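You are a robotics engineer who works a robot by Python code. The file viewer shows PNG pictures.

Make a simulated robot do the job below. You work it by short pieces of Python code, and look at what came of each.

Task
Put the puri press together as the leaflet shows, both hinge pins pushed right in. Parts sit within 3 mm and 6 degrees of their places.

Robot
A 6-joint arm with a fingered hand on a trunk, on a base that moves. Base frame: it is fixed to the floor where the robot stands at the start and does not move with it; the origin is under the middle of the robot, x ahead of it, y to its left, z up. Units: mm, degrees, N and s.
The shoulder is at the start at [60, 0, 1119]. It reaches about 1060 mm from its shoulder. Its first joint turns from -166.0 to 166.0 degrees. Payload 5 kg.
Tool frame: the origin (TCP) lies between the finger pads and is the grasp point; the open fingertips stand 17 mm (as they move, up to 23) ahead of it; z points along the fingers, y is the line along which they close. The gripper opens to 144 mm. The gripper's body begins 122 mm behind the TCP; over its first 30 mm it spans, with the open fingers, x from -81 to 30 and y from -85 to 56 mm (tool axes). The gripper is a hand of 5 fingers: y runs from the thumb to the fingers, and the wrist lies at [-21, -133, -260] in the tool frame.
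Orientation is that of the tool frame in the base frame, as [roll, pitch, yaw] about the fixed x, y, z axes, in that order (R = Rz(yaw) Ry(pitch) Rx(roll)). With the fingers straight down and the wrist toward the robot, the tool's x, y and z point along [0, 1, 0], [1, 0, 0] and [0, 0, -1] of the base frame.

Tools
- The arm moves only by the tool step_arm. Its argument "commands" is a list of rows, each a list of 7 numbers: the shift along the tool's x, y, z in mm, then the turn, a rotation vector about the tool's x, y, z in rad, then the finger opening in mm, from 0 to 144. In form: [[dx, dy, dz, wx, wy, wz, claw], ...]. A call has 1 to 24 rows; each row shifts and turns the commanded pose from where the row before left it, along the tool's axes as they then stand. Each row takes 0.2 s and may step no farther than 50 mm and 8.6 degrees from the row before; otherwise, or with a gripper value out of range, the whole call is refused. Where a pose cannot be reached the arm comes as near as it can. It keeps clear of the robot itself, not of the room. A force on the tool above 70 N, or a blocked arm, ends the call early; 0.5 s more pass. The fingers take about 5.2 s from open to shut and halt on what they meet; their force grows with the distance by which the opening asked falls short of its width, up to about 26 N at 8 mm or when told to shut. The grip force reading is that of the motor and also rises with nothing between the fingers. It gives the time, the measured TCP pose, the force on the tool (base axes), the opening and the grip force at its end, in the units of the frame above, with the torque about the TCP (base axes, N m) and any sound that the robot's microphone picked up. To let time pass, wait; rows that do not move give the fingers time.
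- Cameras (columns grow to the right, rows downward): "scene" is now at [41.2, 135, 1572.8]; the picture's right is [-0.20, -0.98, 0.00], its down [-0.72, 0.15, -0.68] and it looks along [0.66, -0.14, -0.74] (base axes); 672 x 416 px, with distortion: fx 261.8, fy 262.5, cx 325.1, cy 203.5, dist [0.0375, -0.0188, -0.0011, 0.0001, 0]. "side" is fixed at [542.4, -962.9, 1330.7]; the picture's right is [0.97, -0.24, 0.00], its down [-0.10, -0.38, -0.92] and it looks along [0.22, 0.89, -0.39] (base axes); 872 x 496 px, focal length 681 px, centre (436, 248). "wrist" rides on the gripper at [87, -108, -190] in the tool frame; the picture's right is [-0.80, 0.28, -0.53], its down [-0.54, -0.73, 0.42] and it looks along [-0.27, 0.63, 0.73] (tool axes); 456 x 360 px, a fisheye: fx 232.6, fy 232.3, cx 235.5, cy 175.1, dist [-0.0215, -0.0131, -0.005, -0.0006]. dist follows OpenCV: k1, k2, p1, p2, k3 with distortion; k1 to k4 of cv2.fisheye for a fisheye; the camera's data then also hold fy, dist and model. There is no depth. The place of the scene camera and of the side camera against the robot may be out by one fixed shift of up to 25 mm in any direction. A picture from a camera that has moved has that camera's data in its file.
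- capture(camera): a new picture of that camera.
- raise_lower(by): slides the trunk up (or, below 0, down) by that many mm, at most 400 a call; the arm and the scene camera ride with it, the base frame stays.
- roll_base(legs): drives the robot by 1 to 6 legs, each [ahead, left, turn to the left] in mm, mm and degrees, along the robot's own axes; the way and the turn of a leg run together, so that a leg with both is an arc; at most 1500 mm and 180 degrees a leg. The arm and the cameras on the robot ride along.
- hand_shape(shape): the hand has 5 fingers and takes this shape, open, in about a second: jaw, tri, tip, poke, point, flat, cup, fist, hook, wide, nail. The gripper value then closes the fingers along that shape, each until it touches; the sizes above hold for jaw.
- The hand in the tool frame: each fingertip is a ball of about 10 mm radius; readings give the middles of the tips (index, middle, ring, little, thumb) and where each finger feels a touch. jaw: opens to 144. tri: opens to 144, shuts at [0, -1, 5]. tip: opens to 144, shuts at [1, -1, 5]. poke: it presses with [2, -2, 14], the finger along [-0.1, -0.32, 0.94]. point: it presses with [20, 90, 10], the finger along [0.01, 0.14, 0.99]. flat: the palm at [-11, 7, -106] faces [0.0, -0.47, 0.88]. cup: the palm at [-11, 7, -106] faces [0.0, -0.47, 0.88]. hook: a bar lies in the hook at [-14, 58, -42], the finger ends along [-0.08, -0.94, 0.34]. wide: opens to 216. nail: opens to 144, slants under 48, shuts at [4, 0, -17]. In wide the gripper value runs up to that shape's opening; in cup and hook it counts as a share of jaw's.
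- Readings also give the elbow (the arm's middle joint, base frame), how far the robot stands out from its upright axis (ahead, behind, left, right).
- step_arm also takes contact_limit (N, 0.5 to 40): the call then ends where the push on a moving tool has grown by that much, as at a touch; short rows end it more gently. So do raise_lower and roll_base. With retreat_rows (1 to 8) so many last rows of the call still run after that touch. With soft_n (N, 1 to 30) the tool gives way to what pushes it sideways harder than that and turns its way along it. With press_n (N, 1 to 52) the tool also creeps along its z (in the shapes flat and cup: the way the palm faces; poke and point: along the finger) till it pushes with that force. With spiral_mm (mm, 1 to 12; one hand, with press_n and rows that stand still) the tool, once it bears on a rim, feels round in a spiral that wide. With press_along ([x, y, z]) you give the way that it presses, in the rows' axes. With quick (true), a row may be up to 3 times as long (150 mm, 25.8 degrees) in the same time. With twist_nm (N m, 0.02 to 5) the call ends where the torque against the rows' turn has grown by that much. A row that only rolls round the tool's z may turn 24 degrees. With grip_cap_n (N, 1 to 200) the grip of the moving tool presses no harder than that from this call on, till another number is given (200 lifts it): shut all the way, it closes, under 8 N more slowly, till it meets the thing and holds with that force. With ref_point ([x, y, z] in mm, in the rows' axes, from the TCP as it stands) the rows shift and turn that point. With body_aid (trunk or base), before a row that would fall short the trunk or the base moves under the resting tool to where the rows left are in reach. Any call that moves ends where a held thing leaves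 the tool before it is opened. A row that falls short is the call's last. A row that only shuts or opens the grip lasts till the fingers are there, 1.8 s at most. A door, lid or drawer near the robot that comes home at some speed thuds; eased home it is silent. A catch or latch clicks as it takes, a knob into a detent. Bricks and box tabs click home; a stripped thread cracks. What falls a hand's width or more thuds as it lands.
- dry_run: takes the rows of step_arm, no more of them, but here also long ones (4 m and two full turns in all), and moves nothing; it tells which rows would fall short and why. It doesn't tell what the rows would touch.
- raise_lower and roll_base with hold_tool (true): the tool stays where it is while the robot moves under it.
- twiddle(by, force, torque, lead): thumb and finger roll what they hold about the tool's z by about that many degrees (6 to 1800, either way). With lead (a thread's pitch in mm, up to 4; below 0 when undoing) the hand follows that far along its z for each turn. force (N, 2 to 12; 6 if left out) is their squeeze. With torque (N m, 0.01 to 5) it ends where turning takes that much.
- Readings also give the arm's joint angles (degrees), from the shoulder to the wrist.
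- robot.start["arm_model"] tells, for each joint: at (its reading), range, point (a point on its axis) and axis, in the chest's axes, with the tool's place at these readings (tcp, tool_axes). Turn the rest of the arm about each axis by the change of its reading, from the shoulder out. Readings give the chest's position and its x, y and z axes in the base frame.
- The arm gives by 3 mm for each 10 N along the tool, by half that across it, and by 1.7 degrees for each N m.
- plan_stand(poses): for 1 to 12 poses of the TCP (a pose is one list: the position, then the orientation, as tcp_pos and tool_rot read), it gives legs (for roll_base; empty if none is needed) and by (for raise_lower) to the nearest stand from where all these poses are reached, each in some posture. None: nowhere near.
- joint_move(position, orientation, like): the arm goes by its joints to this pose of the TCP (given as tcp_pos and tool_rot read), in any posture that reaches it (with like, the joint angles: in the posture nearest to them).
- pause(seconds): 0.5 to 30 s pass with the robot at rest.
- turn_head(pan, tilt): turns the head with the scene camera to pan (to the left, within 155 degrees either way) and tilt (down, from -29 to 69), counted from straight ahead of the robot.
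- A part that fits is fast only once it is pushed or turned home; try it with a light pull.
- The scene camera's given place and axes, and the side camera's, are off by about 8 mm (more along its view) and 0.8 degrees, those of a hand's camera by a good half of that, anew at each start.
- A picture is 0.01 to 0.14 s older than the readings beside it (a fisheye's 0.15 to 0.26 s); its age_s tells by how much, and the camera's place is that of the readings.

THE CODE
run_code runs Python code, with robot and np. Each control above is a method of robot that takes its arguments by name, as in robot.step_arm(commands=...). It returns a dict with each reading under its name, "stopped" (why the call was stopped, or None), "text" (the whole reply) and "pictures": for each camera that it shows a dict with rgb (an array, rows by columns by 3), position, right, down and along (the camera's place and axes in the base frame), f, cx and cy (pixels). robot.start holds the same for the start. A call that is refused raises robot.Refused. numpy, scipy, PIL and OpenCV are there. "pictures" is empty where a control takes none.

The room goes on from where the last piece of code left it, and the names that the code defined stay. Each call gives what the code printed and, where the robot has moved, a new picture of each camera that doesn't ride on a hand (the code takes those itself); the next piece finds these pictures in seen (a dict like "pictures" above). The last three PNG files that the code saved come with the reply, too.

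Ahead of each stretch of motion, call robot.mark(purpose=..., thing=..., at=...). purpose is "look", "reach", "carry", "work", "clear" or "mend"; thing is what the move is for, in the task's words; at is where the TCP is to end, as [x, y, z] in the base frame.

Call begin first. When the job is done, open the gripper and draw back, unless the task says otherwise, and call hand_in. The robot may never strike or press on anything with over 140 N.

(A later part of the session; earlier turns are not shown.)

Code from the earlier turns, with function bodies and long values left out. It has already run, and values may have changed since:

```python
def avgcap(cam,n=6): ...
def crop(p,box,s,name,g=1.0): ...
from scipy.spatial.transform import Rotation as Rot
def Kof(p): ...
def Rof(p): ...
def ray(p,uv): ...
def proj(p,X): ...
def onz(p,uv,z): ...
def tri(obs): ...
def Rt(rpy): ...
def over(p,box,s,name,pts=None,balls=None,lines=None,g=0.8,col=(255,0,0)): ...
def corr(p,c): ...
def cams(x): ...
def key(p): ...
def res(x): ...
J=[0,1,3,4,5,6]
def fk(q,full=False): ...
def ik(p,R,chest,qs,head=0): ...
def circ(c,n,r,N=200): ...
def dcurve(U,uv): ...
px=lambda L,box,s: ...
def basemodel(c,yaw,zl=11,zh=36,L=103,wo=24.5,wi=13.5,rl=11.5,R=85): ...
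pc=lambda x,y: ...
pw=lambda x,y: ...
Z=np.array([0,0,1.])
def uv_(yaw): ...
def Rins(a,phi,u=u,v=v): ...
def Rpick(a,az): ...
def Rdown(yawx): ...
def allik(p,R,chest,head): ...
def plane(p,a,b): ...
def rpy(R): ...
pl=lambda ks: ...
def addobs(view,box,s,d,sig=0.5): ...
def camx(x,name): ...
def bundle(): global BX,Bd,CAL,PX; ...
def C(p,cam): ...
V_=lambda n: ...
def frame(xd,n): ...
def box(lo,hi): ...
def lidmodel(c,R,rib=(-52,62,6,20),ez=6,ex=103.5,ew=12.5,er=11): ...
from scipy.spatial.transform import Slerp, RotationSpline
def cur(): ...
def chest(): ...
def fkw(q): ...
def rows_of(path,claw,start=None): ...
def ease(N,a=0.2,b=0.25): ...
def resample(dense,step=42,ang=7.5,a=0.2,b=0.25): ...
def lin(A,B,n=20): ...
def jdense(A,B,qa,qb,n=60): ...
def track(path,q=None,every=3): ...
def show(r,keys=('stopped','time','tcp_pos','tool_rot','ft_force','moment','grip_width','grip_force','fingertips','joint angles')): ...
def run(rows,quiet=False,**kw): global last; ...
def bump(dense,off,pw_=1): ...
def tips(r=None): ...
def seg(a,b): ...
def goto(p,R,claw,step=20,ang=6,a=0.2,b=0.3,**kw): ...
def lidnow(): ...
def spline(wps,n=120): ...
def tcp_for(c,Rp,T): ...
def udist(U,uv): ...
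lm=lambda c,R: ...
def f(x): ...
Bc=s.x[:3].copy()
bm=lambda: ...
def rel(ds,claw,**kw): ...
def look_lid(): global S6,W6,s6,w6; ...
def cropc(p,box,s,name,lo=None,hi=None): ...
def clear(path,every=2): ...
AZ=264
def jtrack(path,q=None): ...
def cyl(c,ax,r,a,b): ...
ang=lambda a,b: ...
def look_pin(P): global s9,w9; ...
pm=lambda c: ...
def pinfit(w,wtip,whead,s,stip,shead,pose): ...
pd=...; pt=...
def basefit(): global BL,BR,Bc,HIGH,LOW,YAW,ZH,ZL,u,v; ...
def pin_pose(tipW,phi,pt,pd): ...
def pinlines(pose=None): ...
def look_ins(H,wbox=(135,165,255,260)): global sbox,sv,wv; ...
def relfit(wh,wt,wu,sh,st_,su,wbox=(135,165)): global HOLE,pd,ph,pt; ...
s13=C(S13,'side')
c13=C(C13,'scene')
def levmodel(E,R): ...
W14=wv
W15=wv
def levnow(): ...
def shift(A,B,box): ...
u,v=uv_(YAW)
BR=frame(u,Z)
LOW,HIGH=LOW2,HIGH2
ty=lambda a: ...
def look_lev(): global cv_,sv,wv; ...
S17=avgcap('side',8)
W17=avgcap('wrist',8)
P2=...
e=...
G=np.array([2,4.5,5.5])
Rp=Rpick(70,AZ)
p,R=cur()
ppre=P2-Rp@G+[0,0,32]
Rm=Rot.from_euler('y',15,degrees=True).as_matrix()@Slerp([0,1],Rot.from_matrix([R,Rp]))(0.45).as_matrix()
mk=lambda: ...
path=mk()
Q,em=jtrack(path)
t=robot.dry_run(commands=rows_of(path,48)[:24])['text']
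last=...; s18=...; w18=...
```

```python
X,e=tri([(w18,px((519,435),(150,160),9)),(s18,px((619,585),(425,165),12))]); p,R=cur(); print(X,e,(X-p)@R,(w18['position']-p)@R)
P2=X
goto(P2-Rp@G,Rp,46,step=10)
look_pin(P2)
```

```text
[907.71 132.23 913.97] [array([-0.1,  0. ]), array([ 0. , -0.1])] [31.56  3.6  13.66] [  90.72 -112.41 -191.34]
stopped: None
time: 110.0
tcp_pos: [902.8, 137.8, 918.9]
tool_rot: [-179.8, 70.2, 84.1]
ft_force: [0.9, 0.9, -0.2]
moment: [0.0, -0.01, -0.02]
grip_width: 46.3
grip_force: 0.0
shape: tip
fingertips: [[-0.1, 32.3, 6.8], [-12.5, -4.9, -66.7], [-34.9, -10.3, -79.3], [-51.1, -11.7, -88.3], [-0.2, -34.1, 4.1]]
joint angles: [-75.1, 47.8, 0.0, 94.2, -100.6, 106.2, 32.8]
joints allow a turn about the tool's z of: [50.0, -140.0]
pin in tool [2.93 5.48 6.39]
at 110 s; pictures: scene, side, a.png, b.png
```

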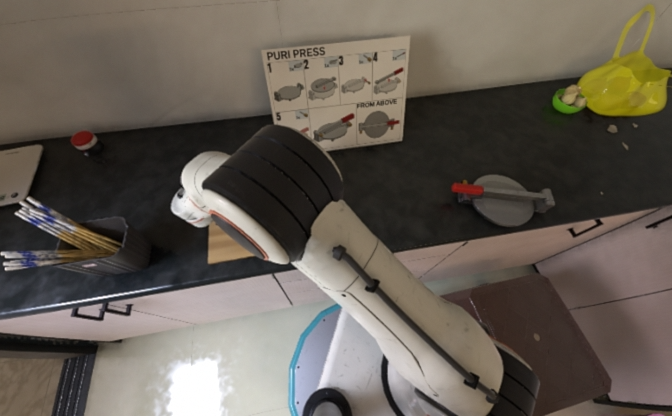

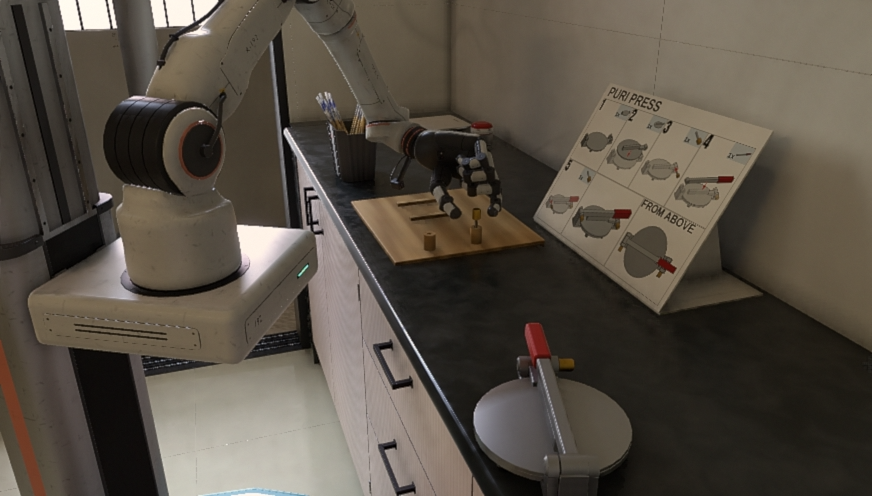

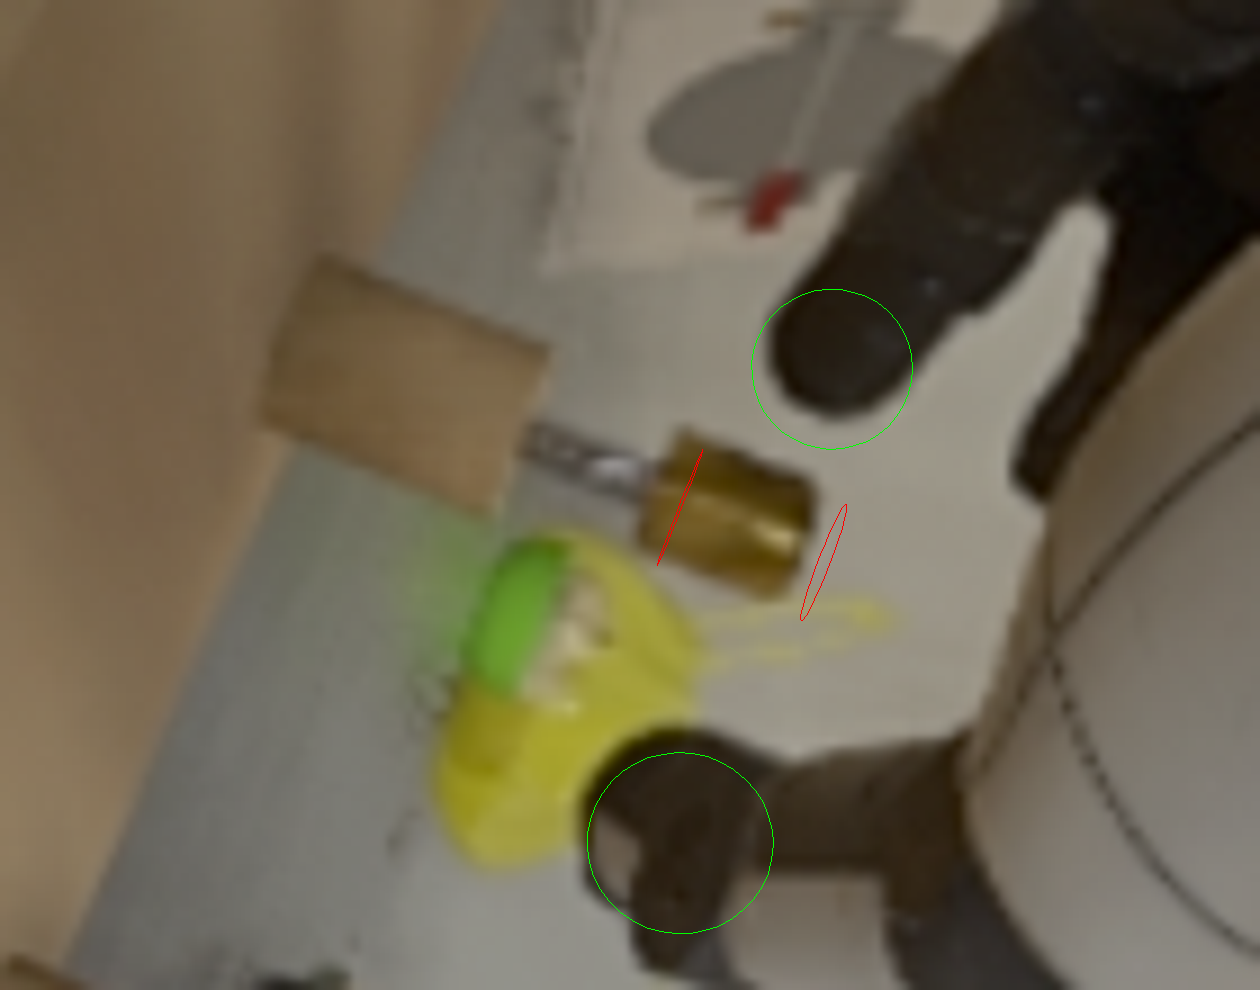

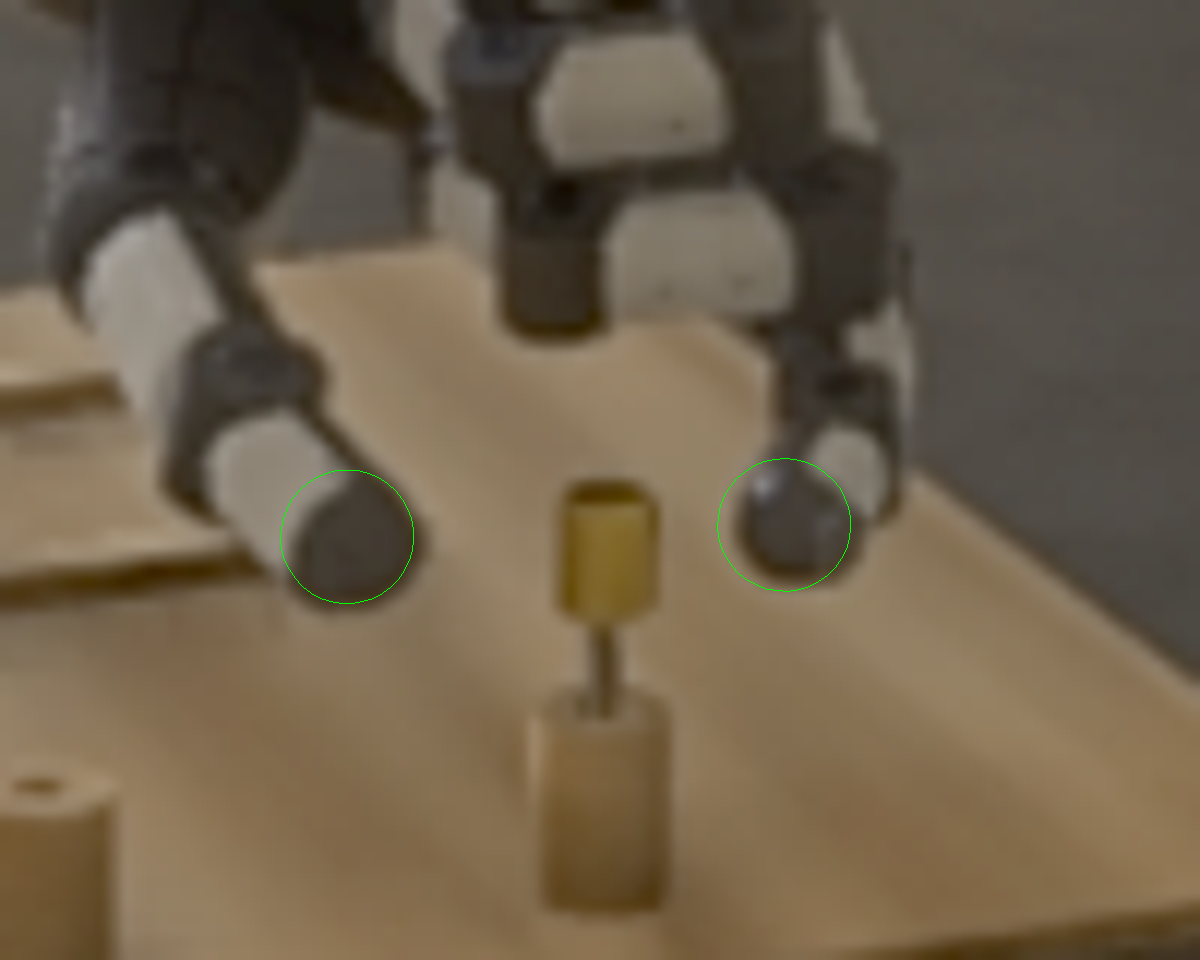

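```python
rel([-1.8*Z+[0,0.8,0],-1.2*Z+[0,0.6,0]]+[0*Z]*5,0)
look_pin(P2)
```

```text
stopped: stopped in row 7: the held thing left the tool; the commanded pose is now the measured one
time: 112.8
tcp_pos: [901.5, 139.7, 913.0]
tool_rot: [-179.8, 70.1, 84.1]
ft_force: [-0.1, 0.1, -0.3]
mean force: [0.92, -0.08, 0.34]
moment: [-0.03, 0.01, -0.04]
grip_width: 4.5
grip_force: 0.1
shape: tip
fingertips: [[3.9, 2.1, 1.8], [-12.6, -6.4, -68.9], [-34.8, -10.3, -81.2], [-51.7, -10.9, -89.4], [-10.8, 1.2, -1.4]]
joint angles: [-75.3, 48.3, 0.0, 94.0, -100.4, 106.2, 33.0]
joints allow a turn about the tool's z of: [50.0, -140.0]
stopped in row 7: the held thing left the tool; the commanded pose is now the measured one
pin in tool [-3.23  6.97  6.03]
at 113 s; pictures: scene, side, a.png, b.png
```

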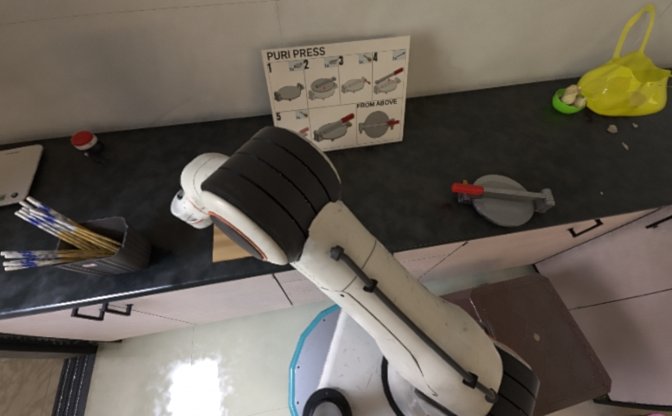

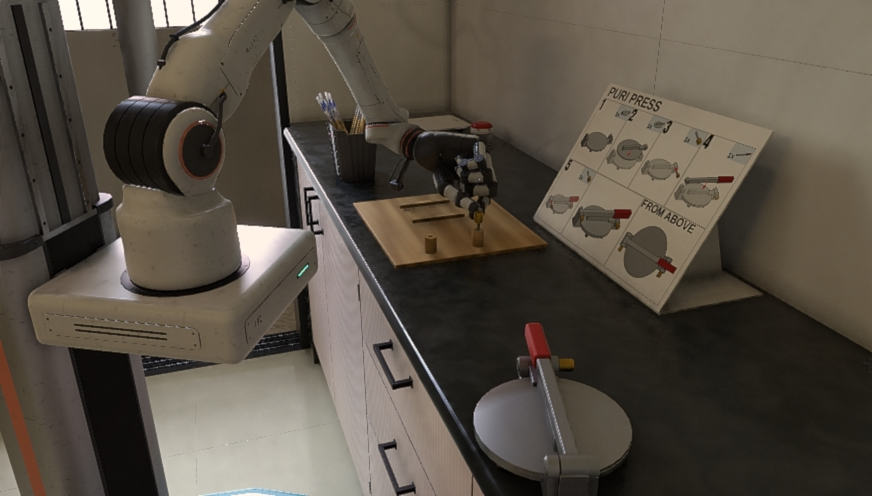

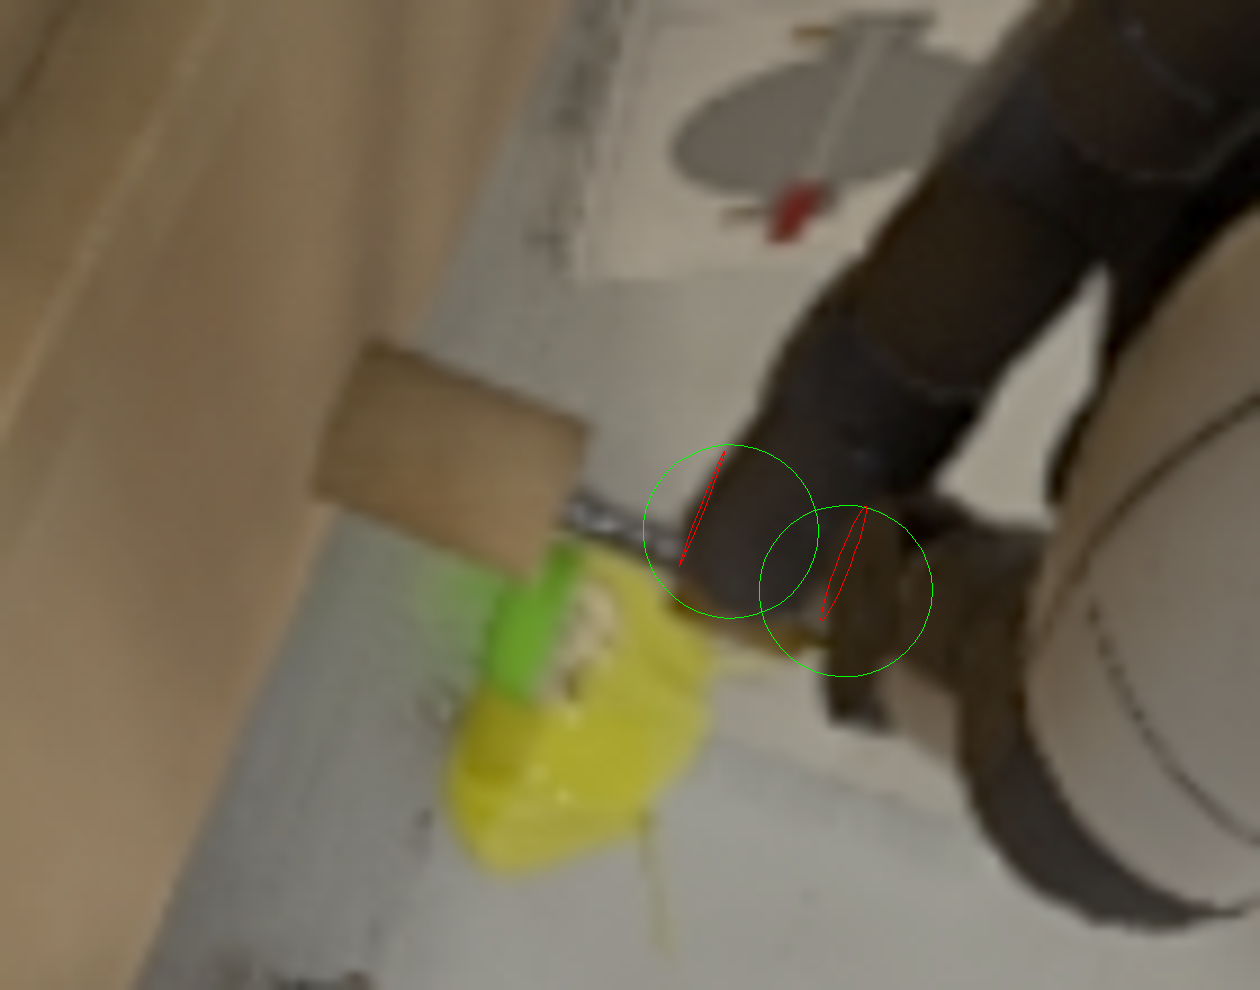

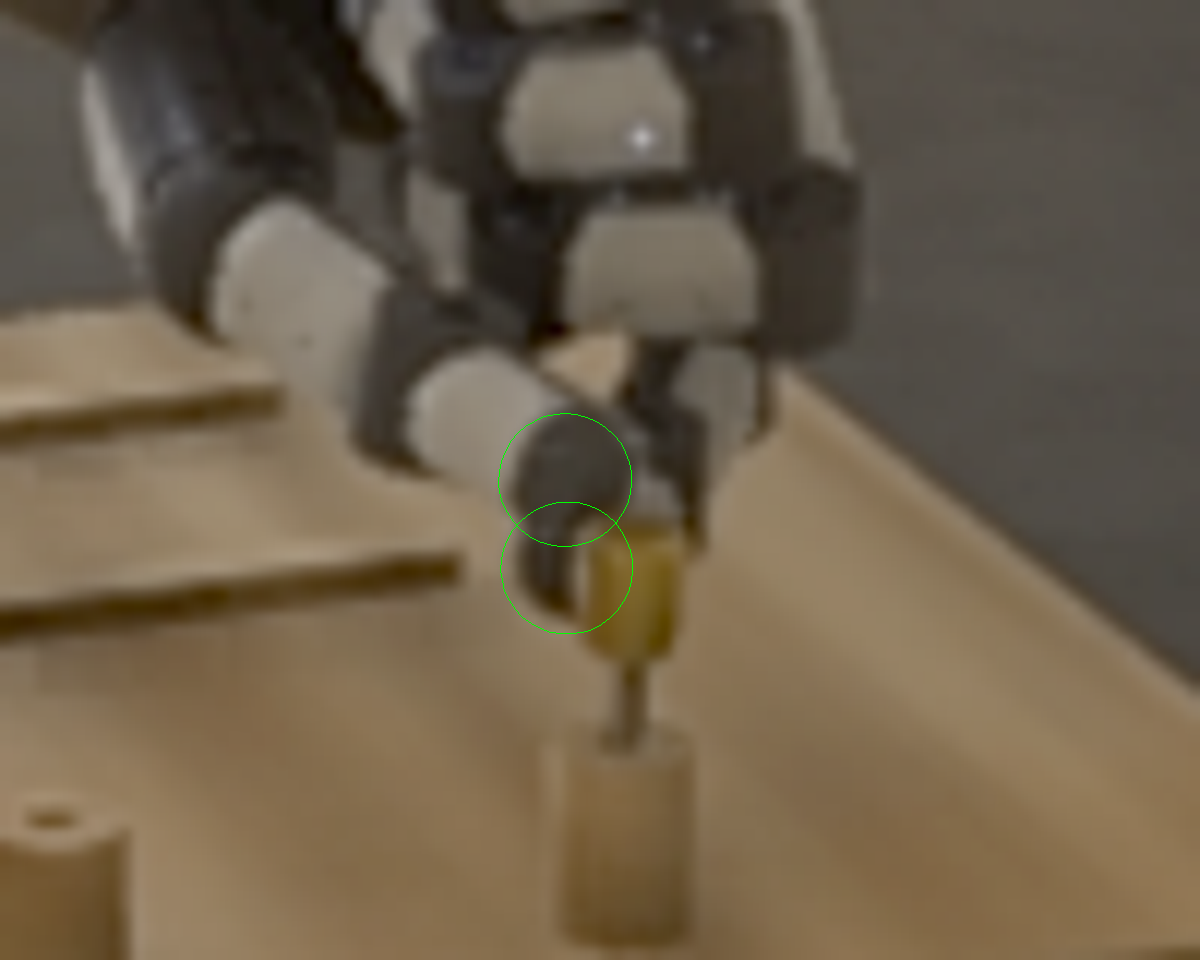

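```python
c=proj(s9,P2).astype(int); sb=(c[0]-50,c[1]-45)
X,e=tri([(w9,px((755,578),(150,160),9)),(s9,px((632,590),sb,12))]); p,R=cur(); print(X,e,(X-p)@R, onz(s9,px((632,590),sb,12),914))
P2=X
robot.mark(purpose='mend',thing='second hinge pin',at=(P2-Rp@[0,2,3]).round().tolist())
h=uv_(AZ)[0]
rel([-3*h,-2*h,0*h,0*h],[12,27,27,27],grip_cap_n=10)
look_pin(P2)
```

```text
[907.25 117.26 913.79] [array([-0.9,  0.1]), array([ 0.2, -0.6])] [-8.14  8.1  20.13] [905.89 114.1  914.  ]
stopped: None
time: 113.8
tcp_pos: [903.2, 144.1, 913.4]
tool_rot: [-179.8, 70.1, 84.1]
ft_force: [0.2, 0.2, 0.2]
mean force: [0.4, 0.21, 0.11]
moment: [-0.02, -0.02, -0.03]
grip_width: 27.5
grip_force: 0.0
shape: tip
fingertips: [[1.2, 23.6, 6.1], [-12.6, -5.0, -66.3], [-35.1, -10.6, -79.2], [-52.2, -11.0, -87.4], [-0.5, -24.5, 4.3]]
joint angles: [-75.6, 48.8, 0.0, 93.0, -100.4, 106.6, 32.4]
joints allow a turn about the tool's z of: [50.0, -140.0]
pin in tool [-9.32  6.87 24.55]
at 114 s; pictures: scene, side, a.png, b.png
```

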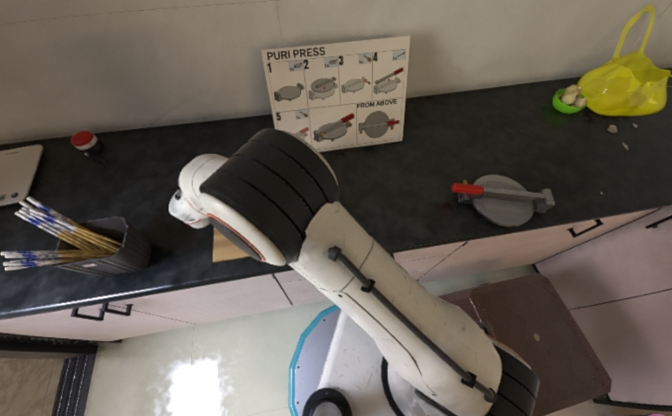

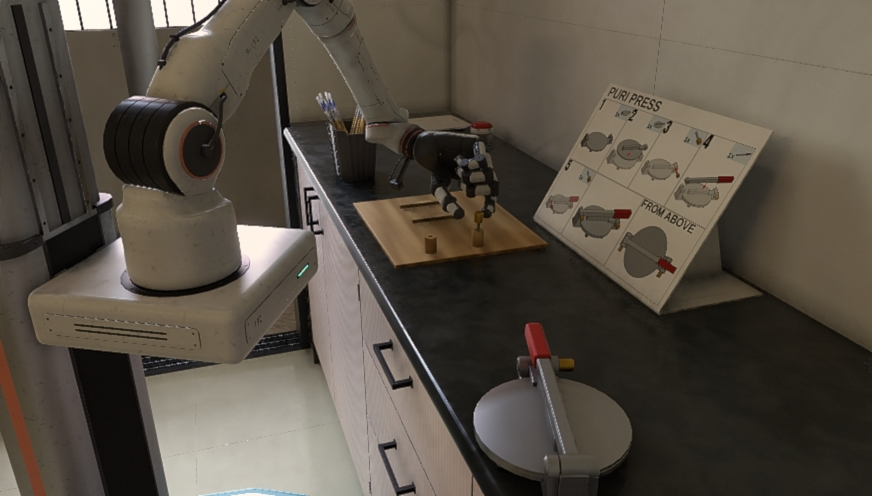

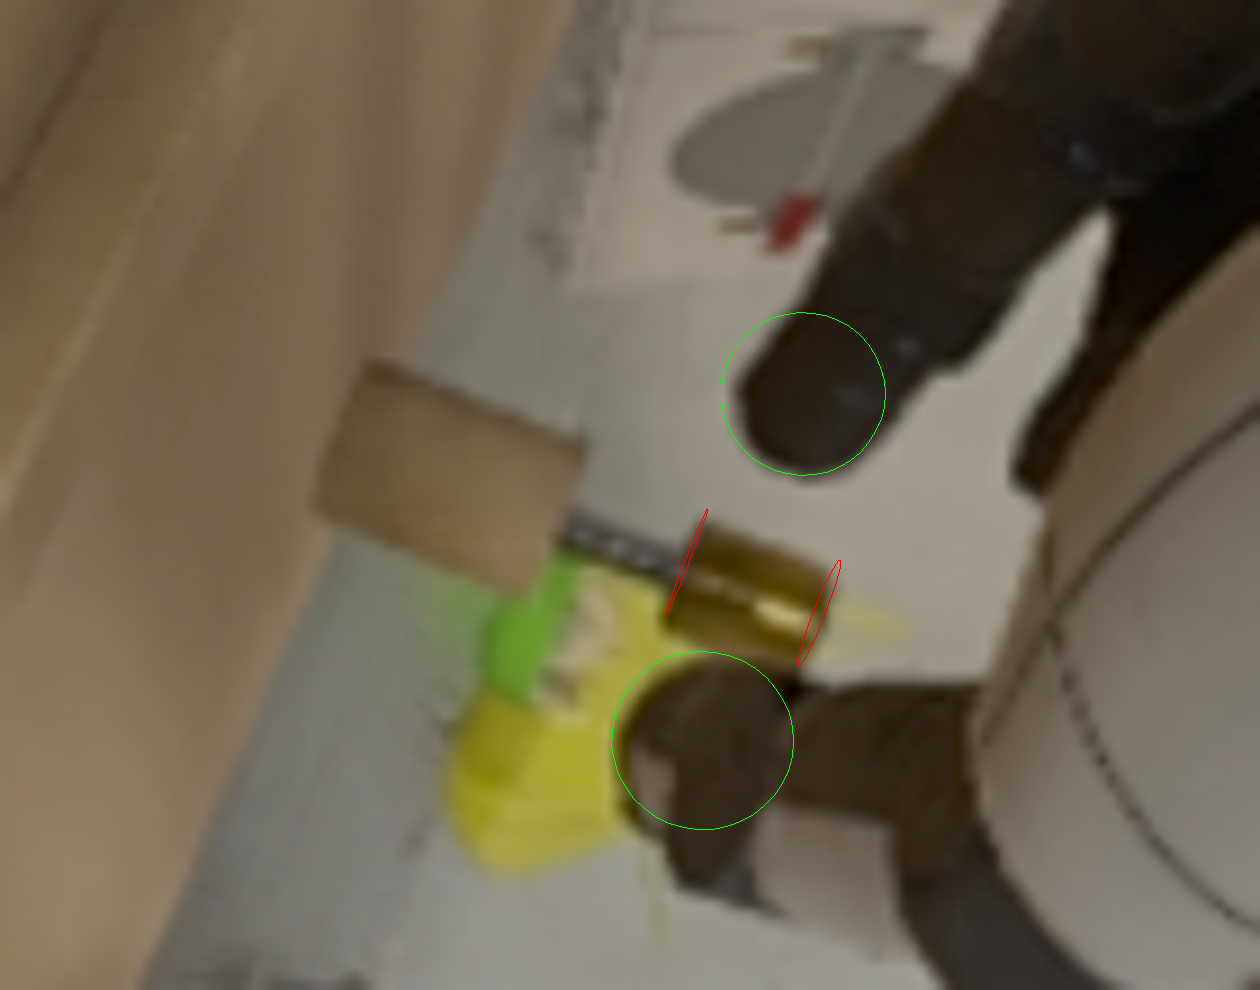

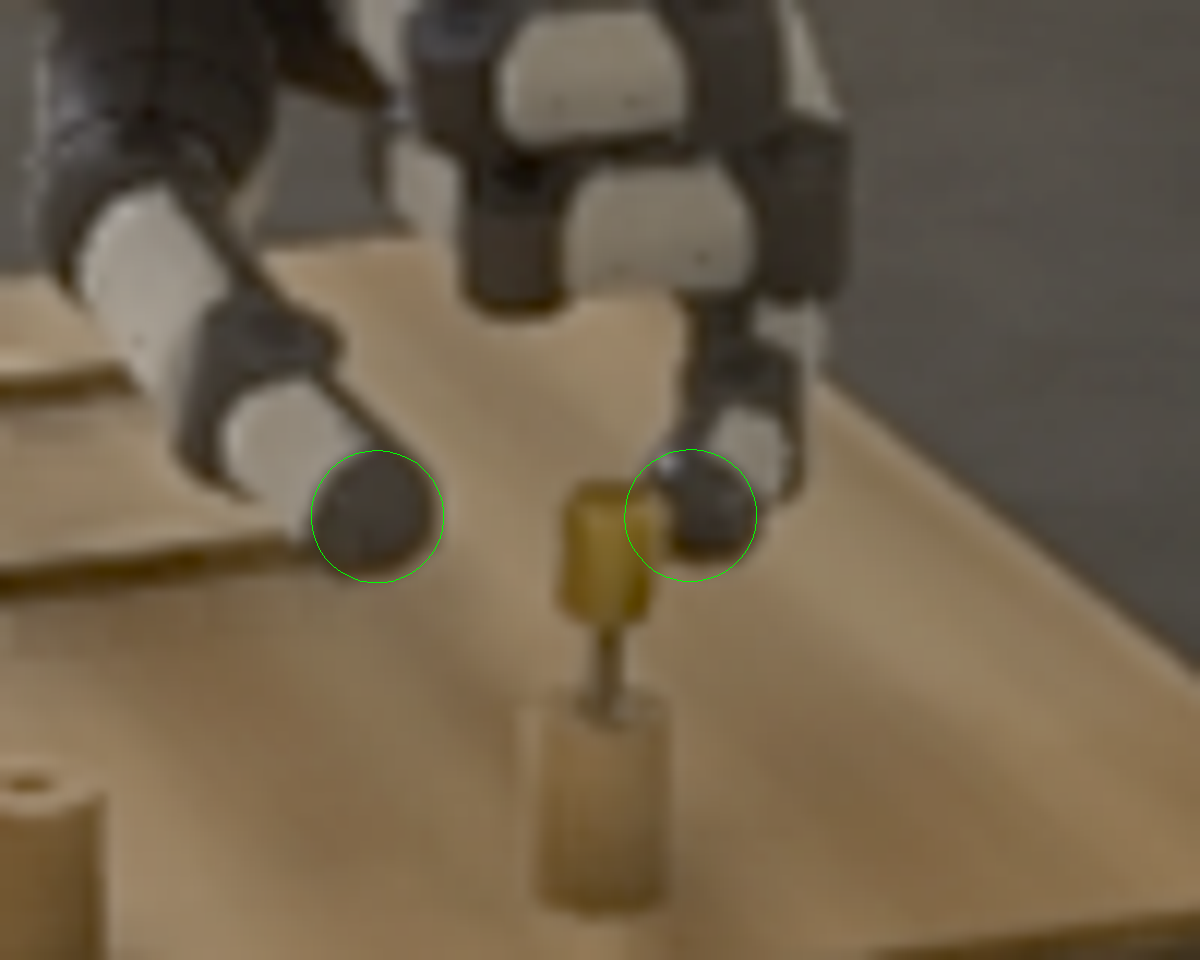

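```python
def pinrel(wp,wi,wt,sp,si,st_):
    c=proj(s9,P2).astype(int); sb=(c[0]-50,c[1]-45); p,R=cur()
    T=lambda a,b:tri([(w9,px(a,(150,160),9)),(s9,px(b,sb,12))])[0]
    Xp,Xi,Xt=T(wp,sp),T(wi,si),T(wt,st_); print('tool',(Xp-p)@R,(Xi-p)@R,(Xt-p)@R); d=Xp-(Xi+Xt)/2; print('pin - mid: along h',d@h,'y',d@R[:,1],'up',d[2]); return Xp,d
Xp,d=pinrel((750,595),(808,412),(706,745),(608,555),(708,505),(376,513))
R=cur()[1]; mv=d+1.5*h-0.5*R[:,1]+1.0*Z; print(mv)
lat=mv-(mv@h)*h; fw=(mv@h)*h
rel([0.5*lat+0.08*fw,0.4*lat+0.2*fw,0.1*lat+0.3*fw,0.27*fw,0.15*fw],27)
P2=Xp; look_pin(P2)
```

```text
tool [-9.54  6.36 26.02] [-2.79 24.91  9.82] [ -1.07 -24.76   4.18]
pin - mid: along h 20.48316187368115 y 6.278295247894507 up 0.6705074894559857
[  3.42 -22.46   1.67]
stopped: None
time: 115.1
tcp_pos: [906.7, 120.4, 917.2]
tool_rot: [-179.8, 70.1, 84.1]
ft_force: [-0.6, 0.3, 0.5]
moment: [0.0, -0.02, 0.02]
grip_width: 27.9
grip_force: 0.0
shape: tip
fingertips: [[0.0, 23.7, 5.8], [-12.6, -5.0, -66.3], [-35.1, -10.6, -79.2], [-52.2, -11.0, -87.4], [-0.5, -24.5, 4.3]]
joint angles: [-73.8, 46.8, 0.0, 96.5, -100.8, 104.5, 34.4]
joints allow a turn about the tool's z of: [50.0, -140.0]
pin in tool [1.94 0.37 5.5 ]
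at 115 s; pictures: scene, side, a.png, b.png
```

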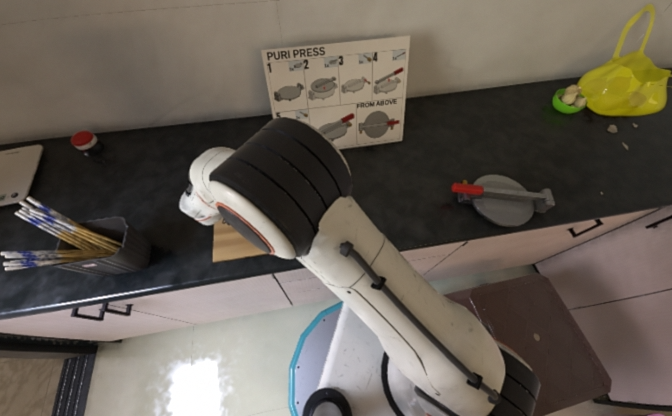

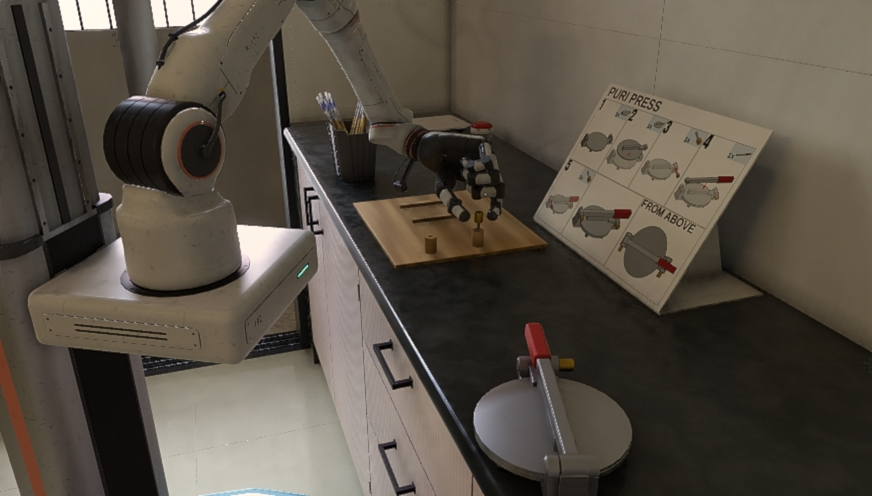

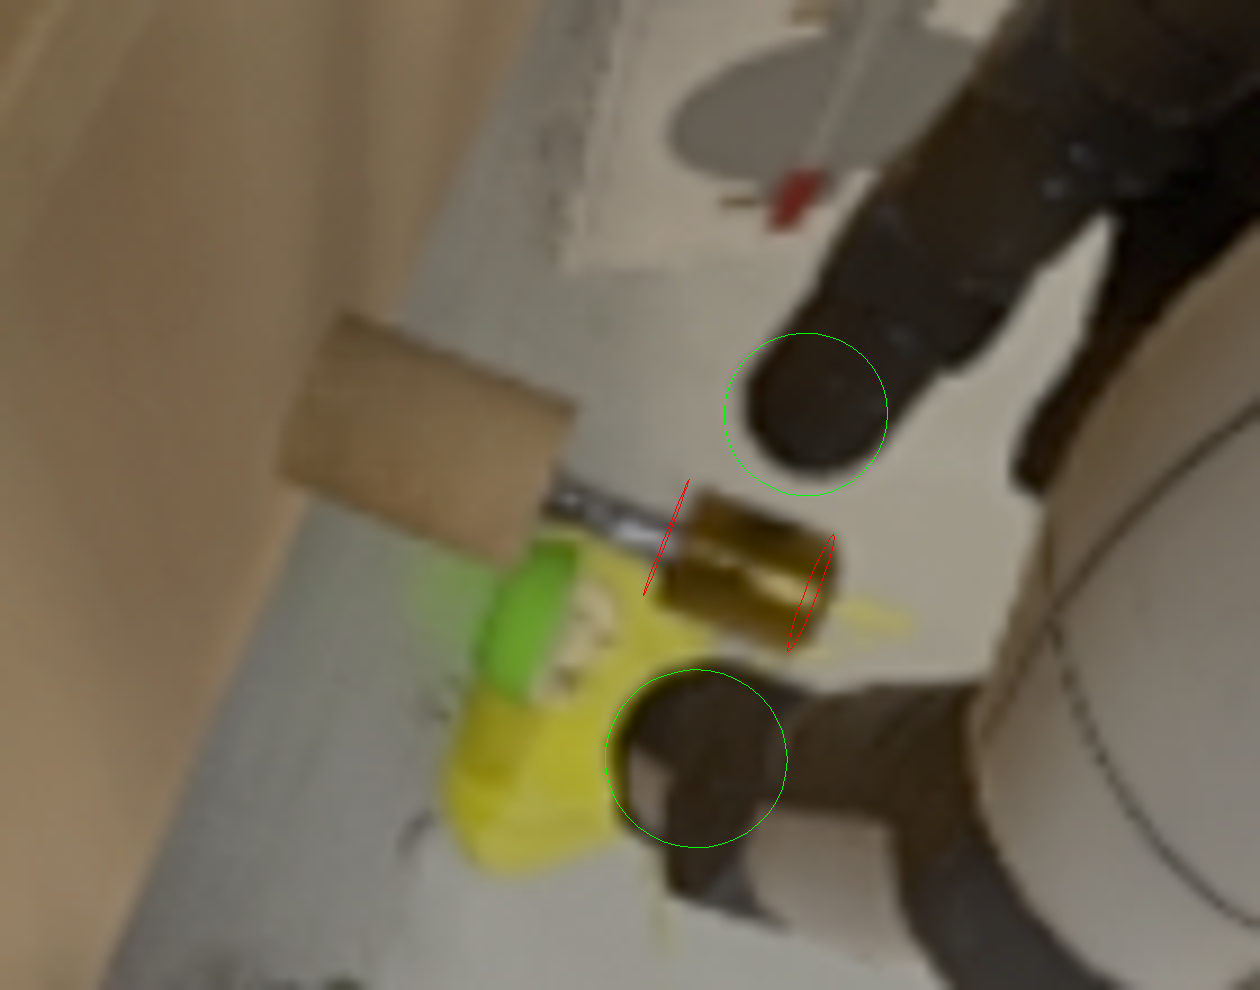

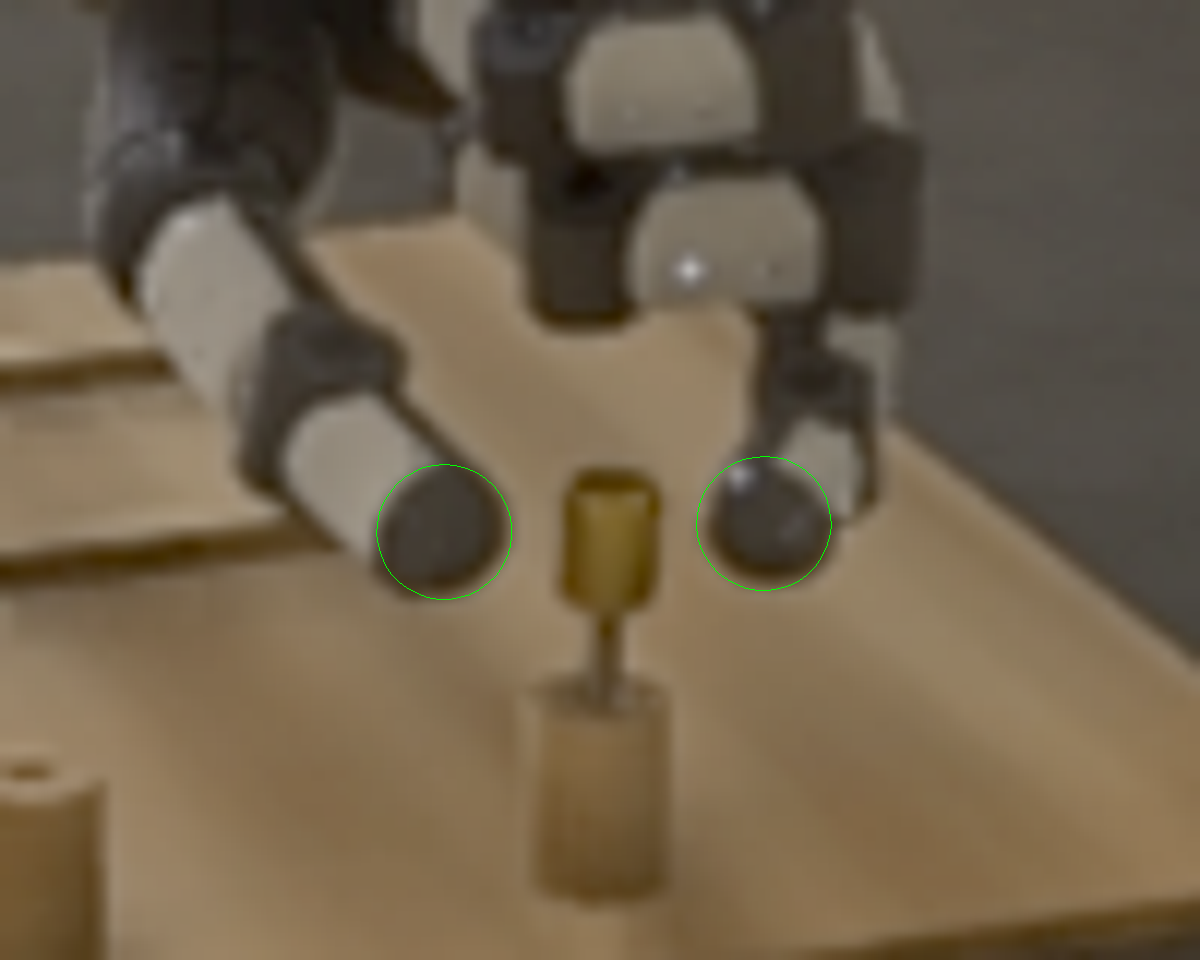

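```python
import inspect
print(cur(), h, P2)
look_pin(P2)
```

```text
(array([906.7, 120.4, 917.2]), array([[ 0.03,  0.99, -0.1 ],
       [ 0.34, -0.11, -0.93],
       [-0.94, -0.  , -0.34]])) [-0.1  -0.99  0.  ] [906.58 115.87 913.5 ]
pin in tool [1.94 0.37 5.5 ]
at 115 s; pictures: a.png, b.png
```

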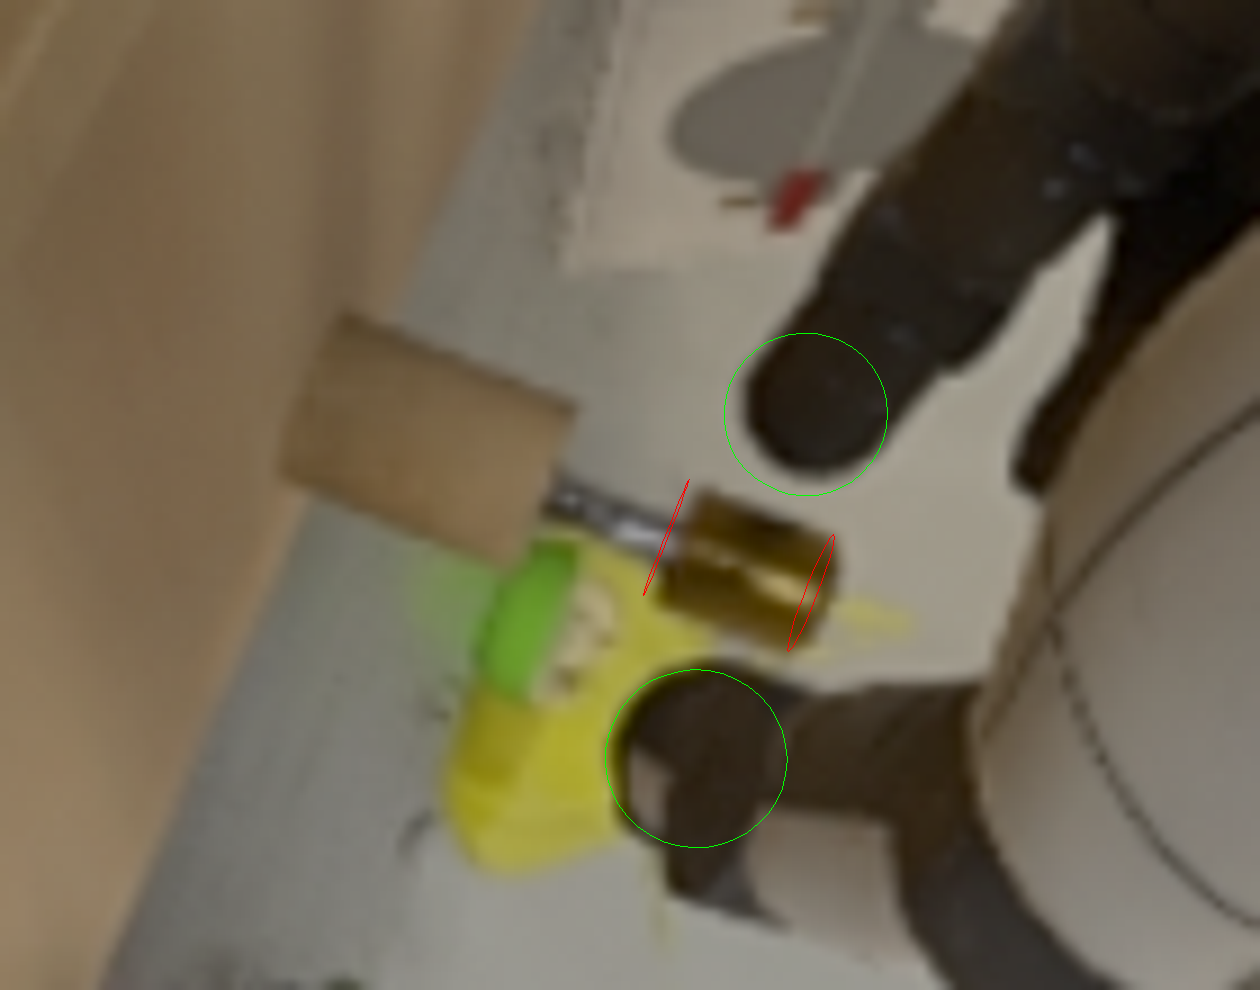

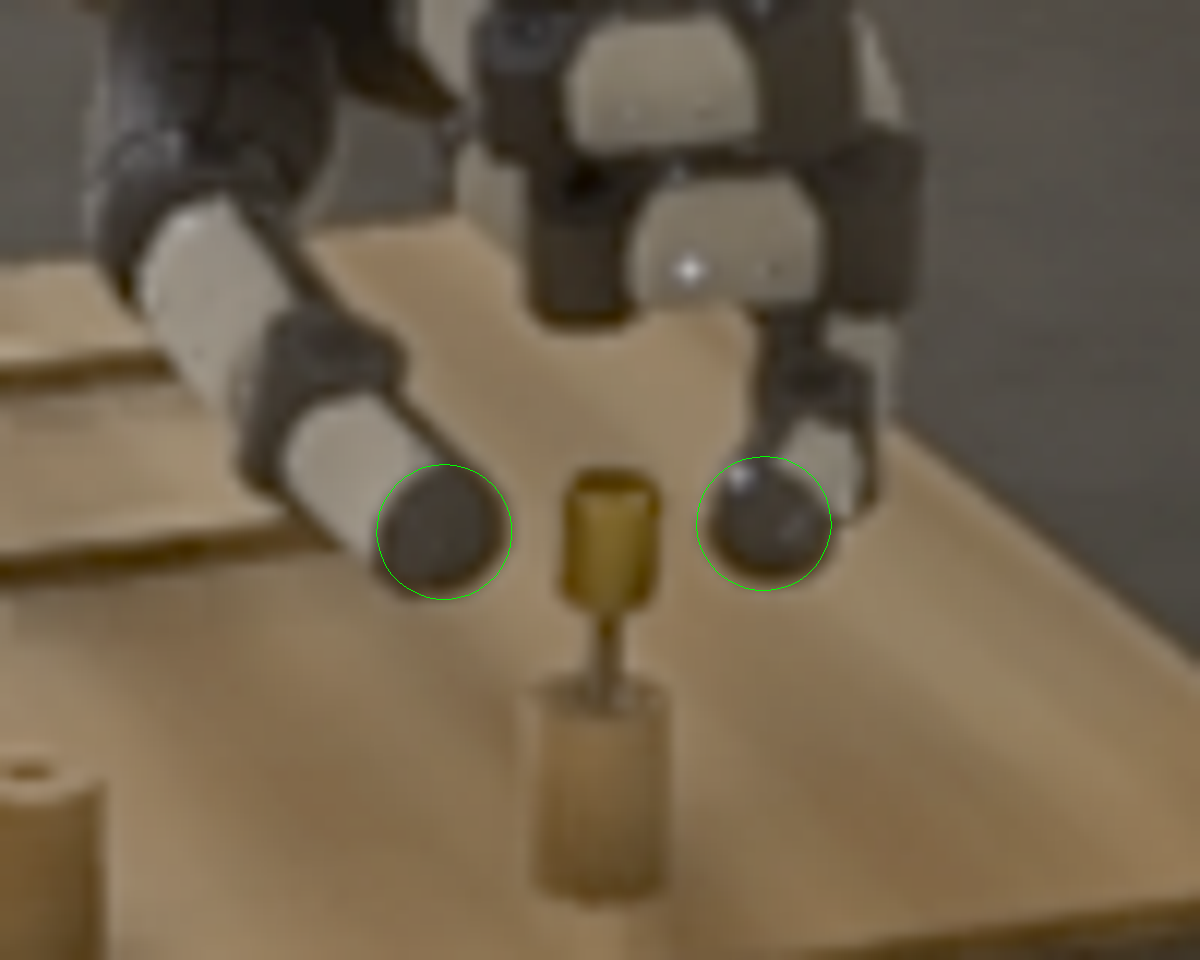

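```python
pinrel((748,568),(812,405),(706,745),(610,541),(771,522),(441,528))
print(last['text'])
```

```text
tool [1.05 0.57 5.89] [ 0.02 24.91  5.31] [  0.85 -24.18   1.12]
pin - mid: along h 2.305278083857988 y 0.206455054155701 up -1.4878085510094934
time: 115.1
tcp_pos: [906.7, 120.4, 917.2]
tool_rot: [-179.8, 70.1, 84.1]
ft_force: [-0.6, 0.3, 0.5]
moment: [0.0, -0.02, 0.02]
grip_width: 27.9
grip_force: 0.0
shape: tip
fingertips: [[0.0, 23.7, 5.8], [-12.6, -5.0, -66.3], [-35.1, -10.6, -79.2], [-52.2, -11.0, -87.4], [-0.5, -24.5, 4.3]]
joint angles: [-73.8, 46.8, 0.0, 96.5, -100.8, 104.5, 34.4]
elbow: [609.6, 160.0, 1331.9]
joints allow a turn about the tool's z of: [50.0, -140.0]
trunk travel left (down, up): [-528.0, 62.0]
robot x, y, heading: [370.9, -26.8, -25.3]
stands out: [469.0, 319.0, 607.0, 319.0]
chest position: [373.5, -22.7, 1119.9]
chest axes: [[0.9039, -0.4277, -0.0003], [0.4277, 0.9039, -0.002], [0.0011, 0.0017, 1.0]]
head pan, tilt: [20.0, 60.0]
at 115 s; pictures: none, as the robot has not moved
```

```python
p,R=cur()
robot.mark(purpose="reach",thing="second hinge pin",at=[float(x) for x in p+3*h])
rel([1.6*h-0.3*Z,1.4*h-0.2*Z,0*Z,0*Z,0*Z,0*Z],[28,28,28,0,0,0],grip_cap_n=10)
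print(last['text'])
look_pin(P2)
```

```text
stopped: None
time: 117.7
tcp_pos: [906.8, 119.1, 916.4]
tool_rot: [-179.8, 70.1, 84.1]
ft_force: [0.6, -0.7, -0.8]
mean force: [0.38, -0.06, 0.33]
moment: [0.01, -0.02, -0.02]
grip_width: 12.2
grip_force: 9.8
shape: tip
fingertips: [[2.2, 13.0, 6.4], [-11.9, -4.3, -80.0], [-34.5, -9.2, -90.2], [-51.6, -8.6, -97.0], [0.9, -19.1, 3.4]]
touch: [[1.3, 6.6, 4.1], -, -, -, [1.2, -10.4, 0.3]]
joint angles: [-73.7, 46.7, 0.0, 96.9, -100.9, 104.2, 34.8]
joints allow a turn about the tool's z of: [50.0, -140.0]
time: 117.7
tcp_pos: [906.8, 119.1, 916.4]
tool_rot: [-179.8, 70.1, 84.1]
ft_force: [0.6, -0.7, -0.8]
mean force: [0.38, -0.06, 0.33]
moment: [0.01, -0.02, -0.02]
grip_width: 12.2
grip_force: 9.8
shape: tip
fingertips: [[2.2, 13.0, 6.4], [-11.9, -4.3, -80.0], [-34.5, -9.2, -90.2], [-51.6, -8.6, -97.0], [0.9, -19.1, 3.4]]
touch: [[1.3, 6.6, 4.1], -, -, -, [1.2, -10.4, 0.3]]
joint angles: [-73.7, 46.7, 0.0, 96.9, -100.9, 104.2, 34.8]
elbow: [614.9, 163.4, 1331.7]
joints allow a turn about the tool's z of: [50.0, -140.0]
trunk travel left (down, up): [-528.0, 62.0]
robot x, y, heading: [370.9, -26.8, -25.3]
stands out: [460.0, 319.0, 604.0, 319.0]
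chest position: [373.6, -22.7, 1119.9]
chest axes: [[0.9039, -0.4277, -0.0003], [0.4277, 0.9039, -0.0021], [0.0012, 0.0017, 1.0]]
head pan, tilt: [20.0, 60.0]
pin in tool [1.62 0.13 4.03]
at 118 s; pictures: scene, side, a.png, b.png
```

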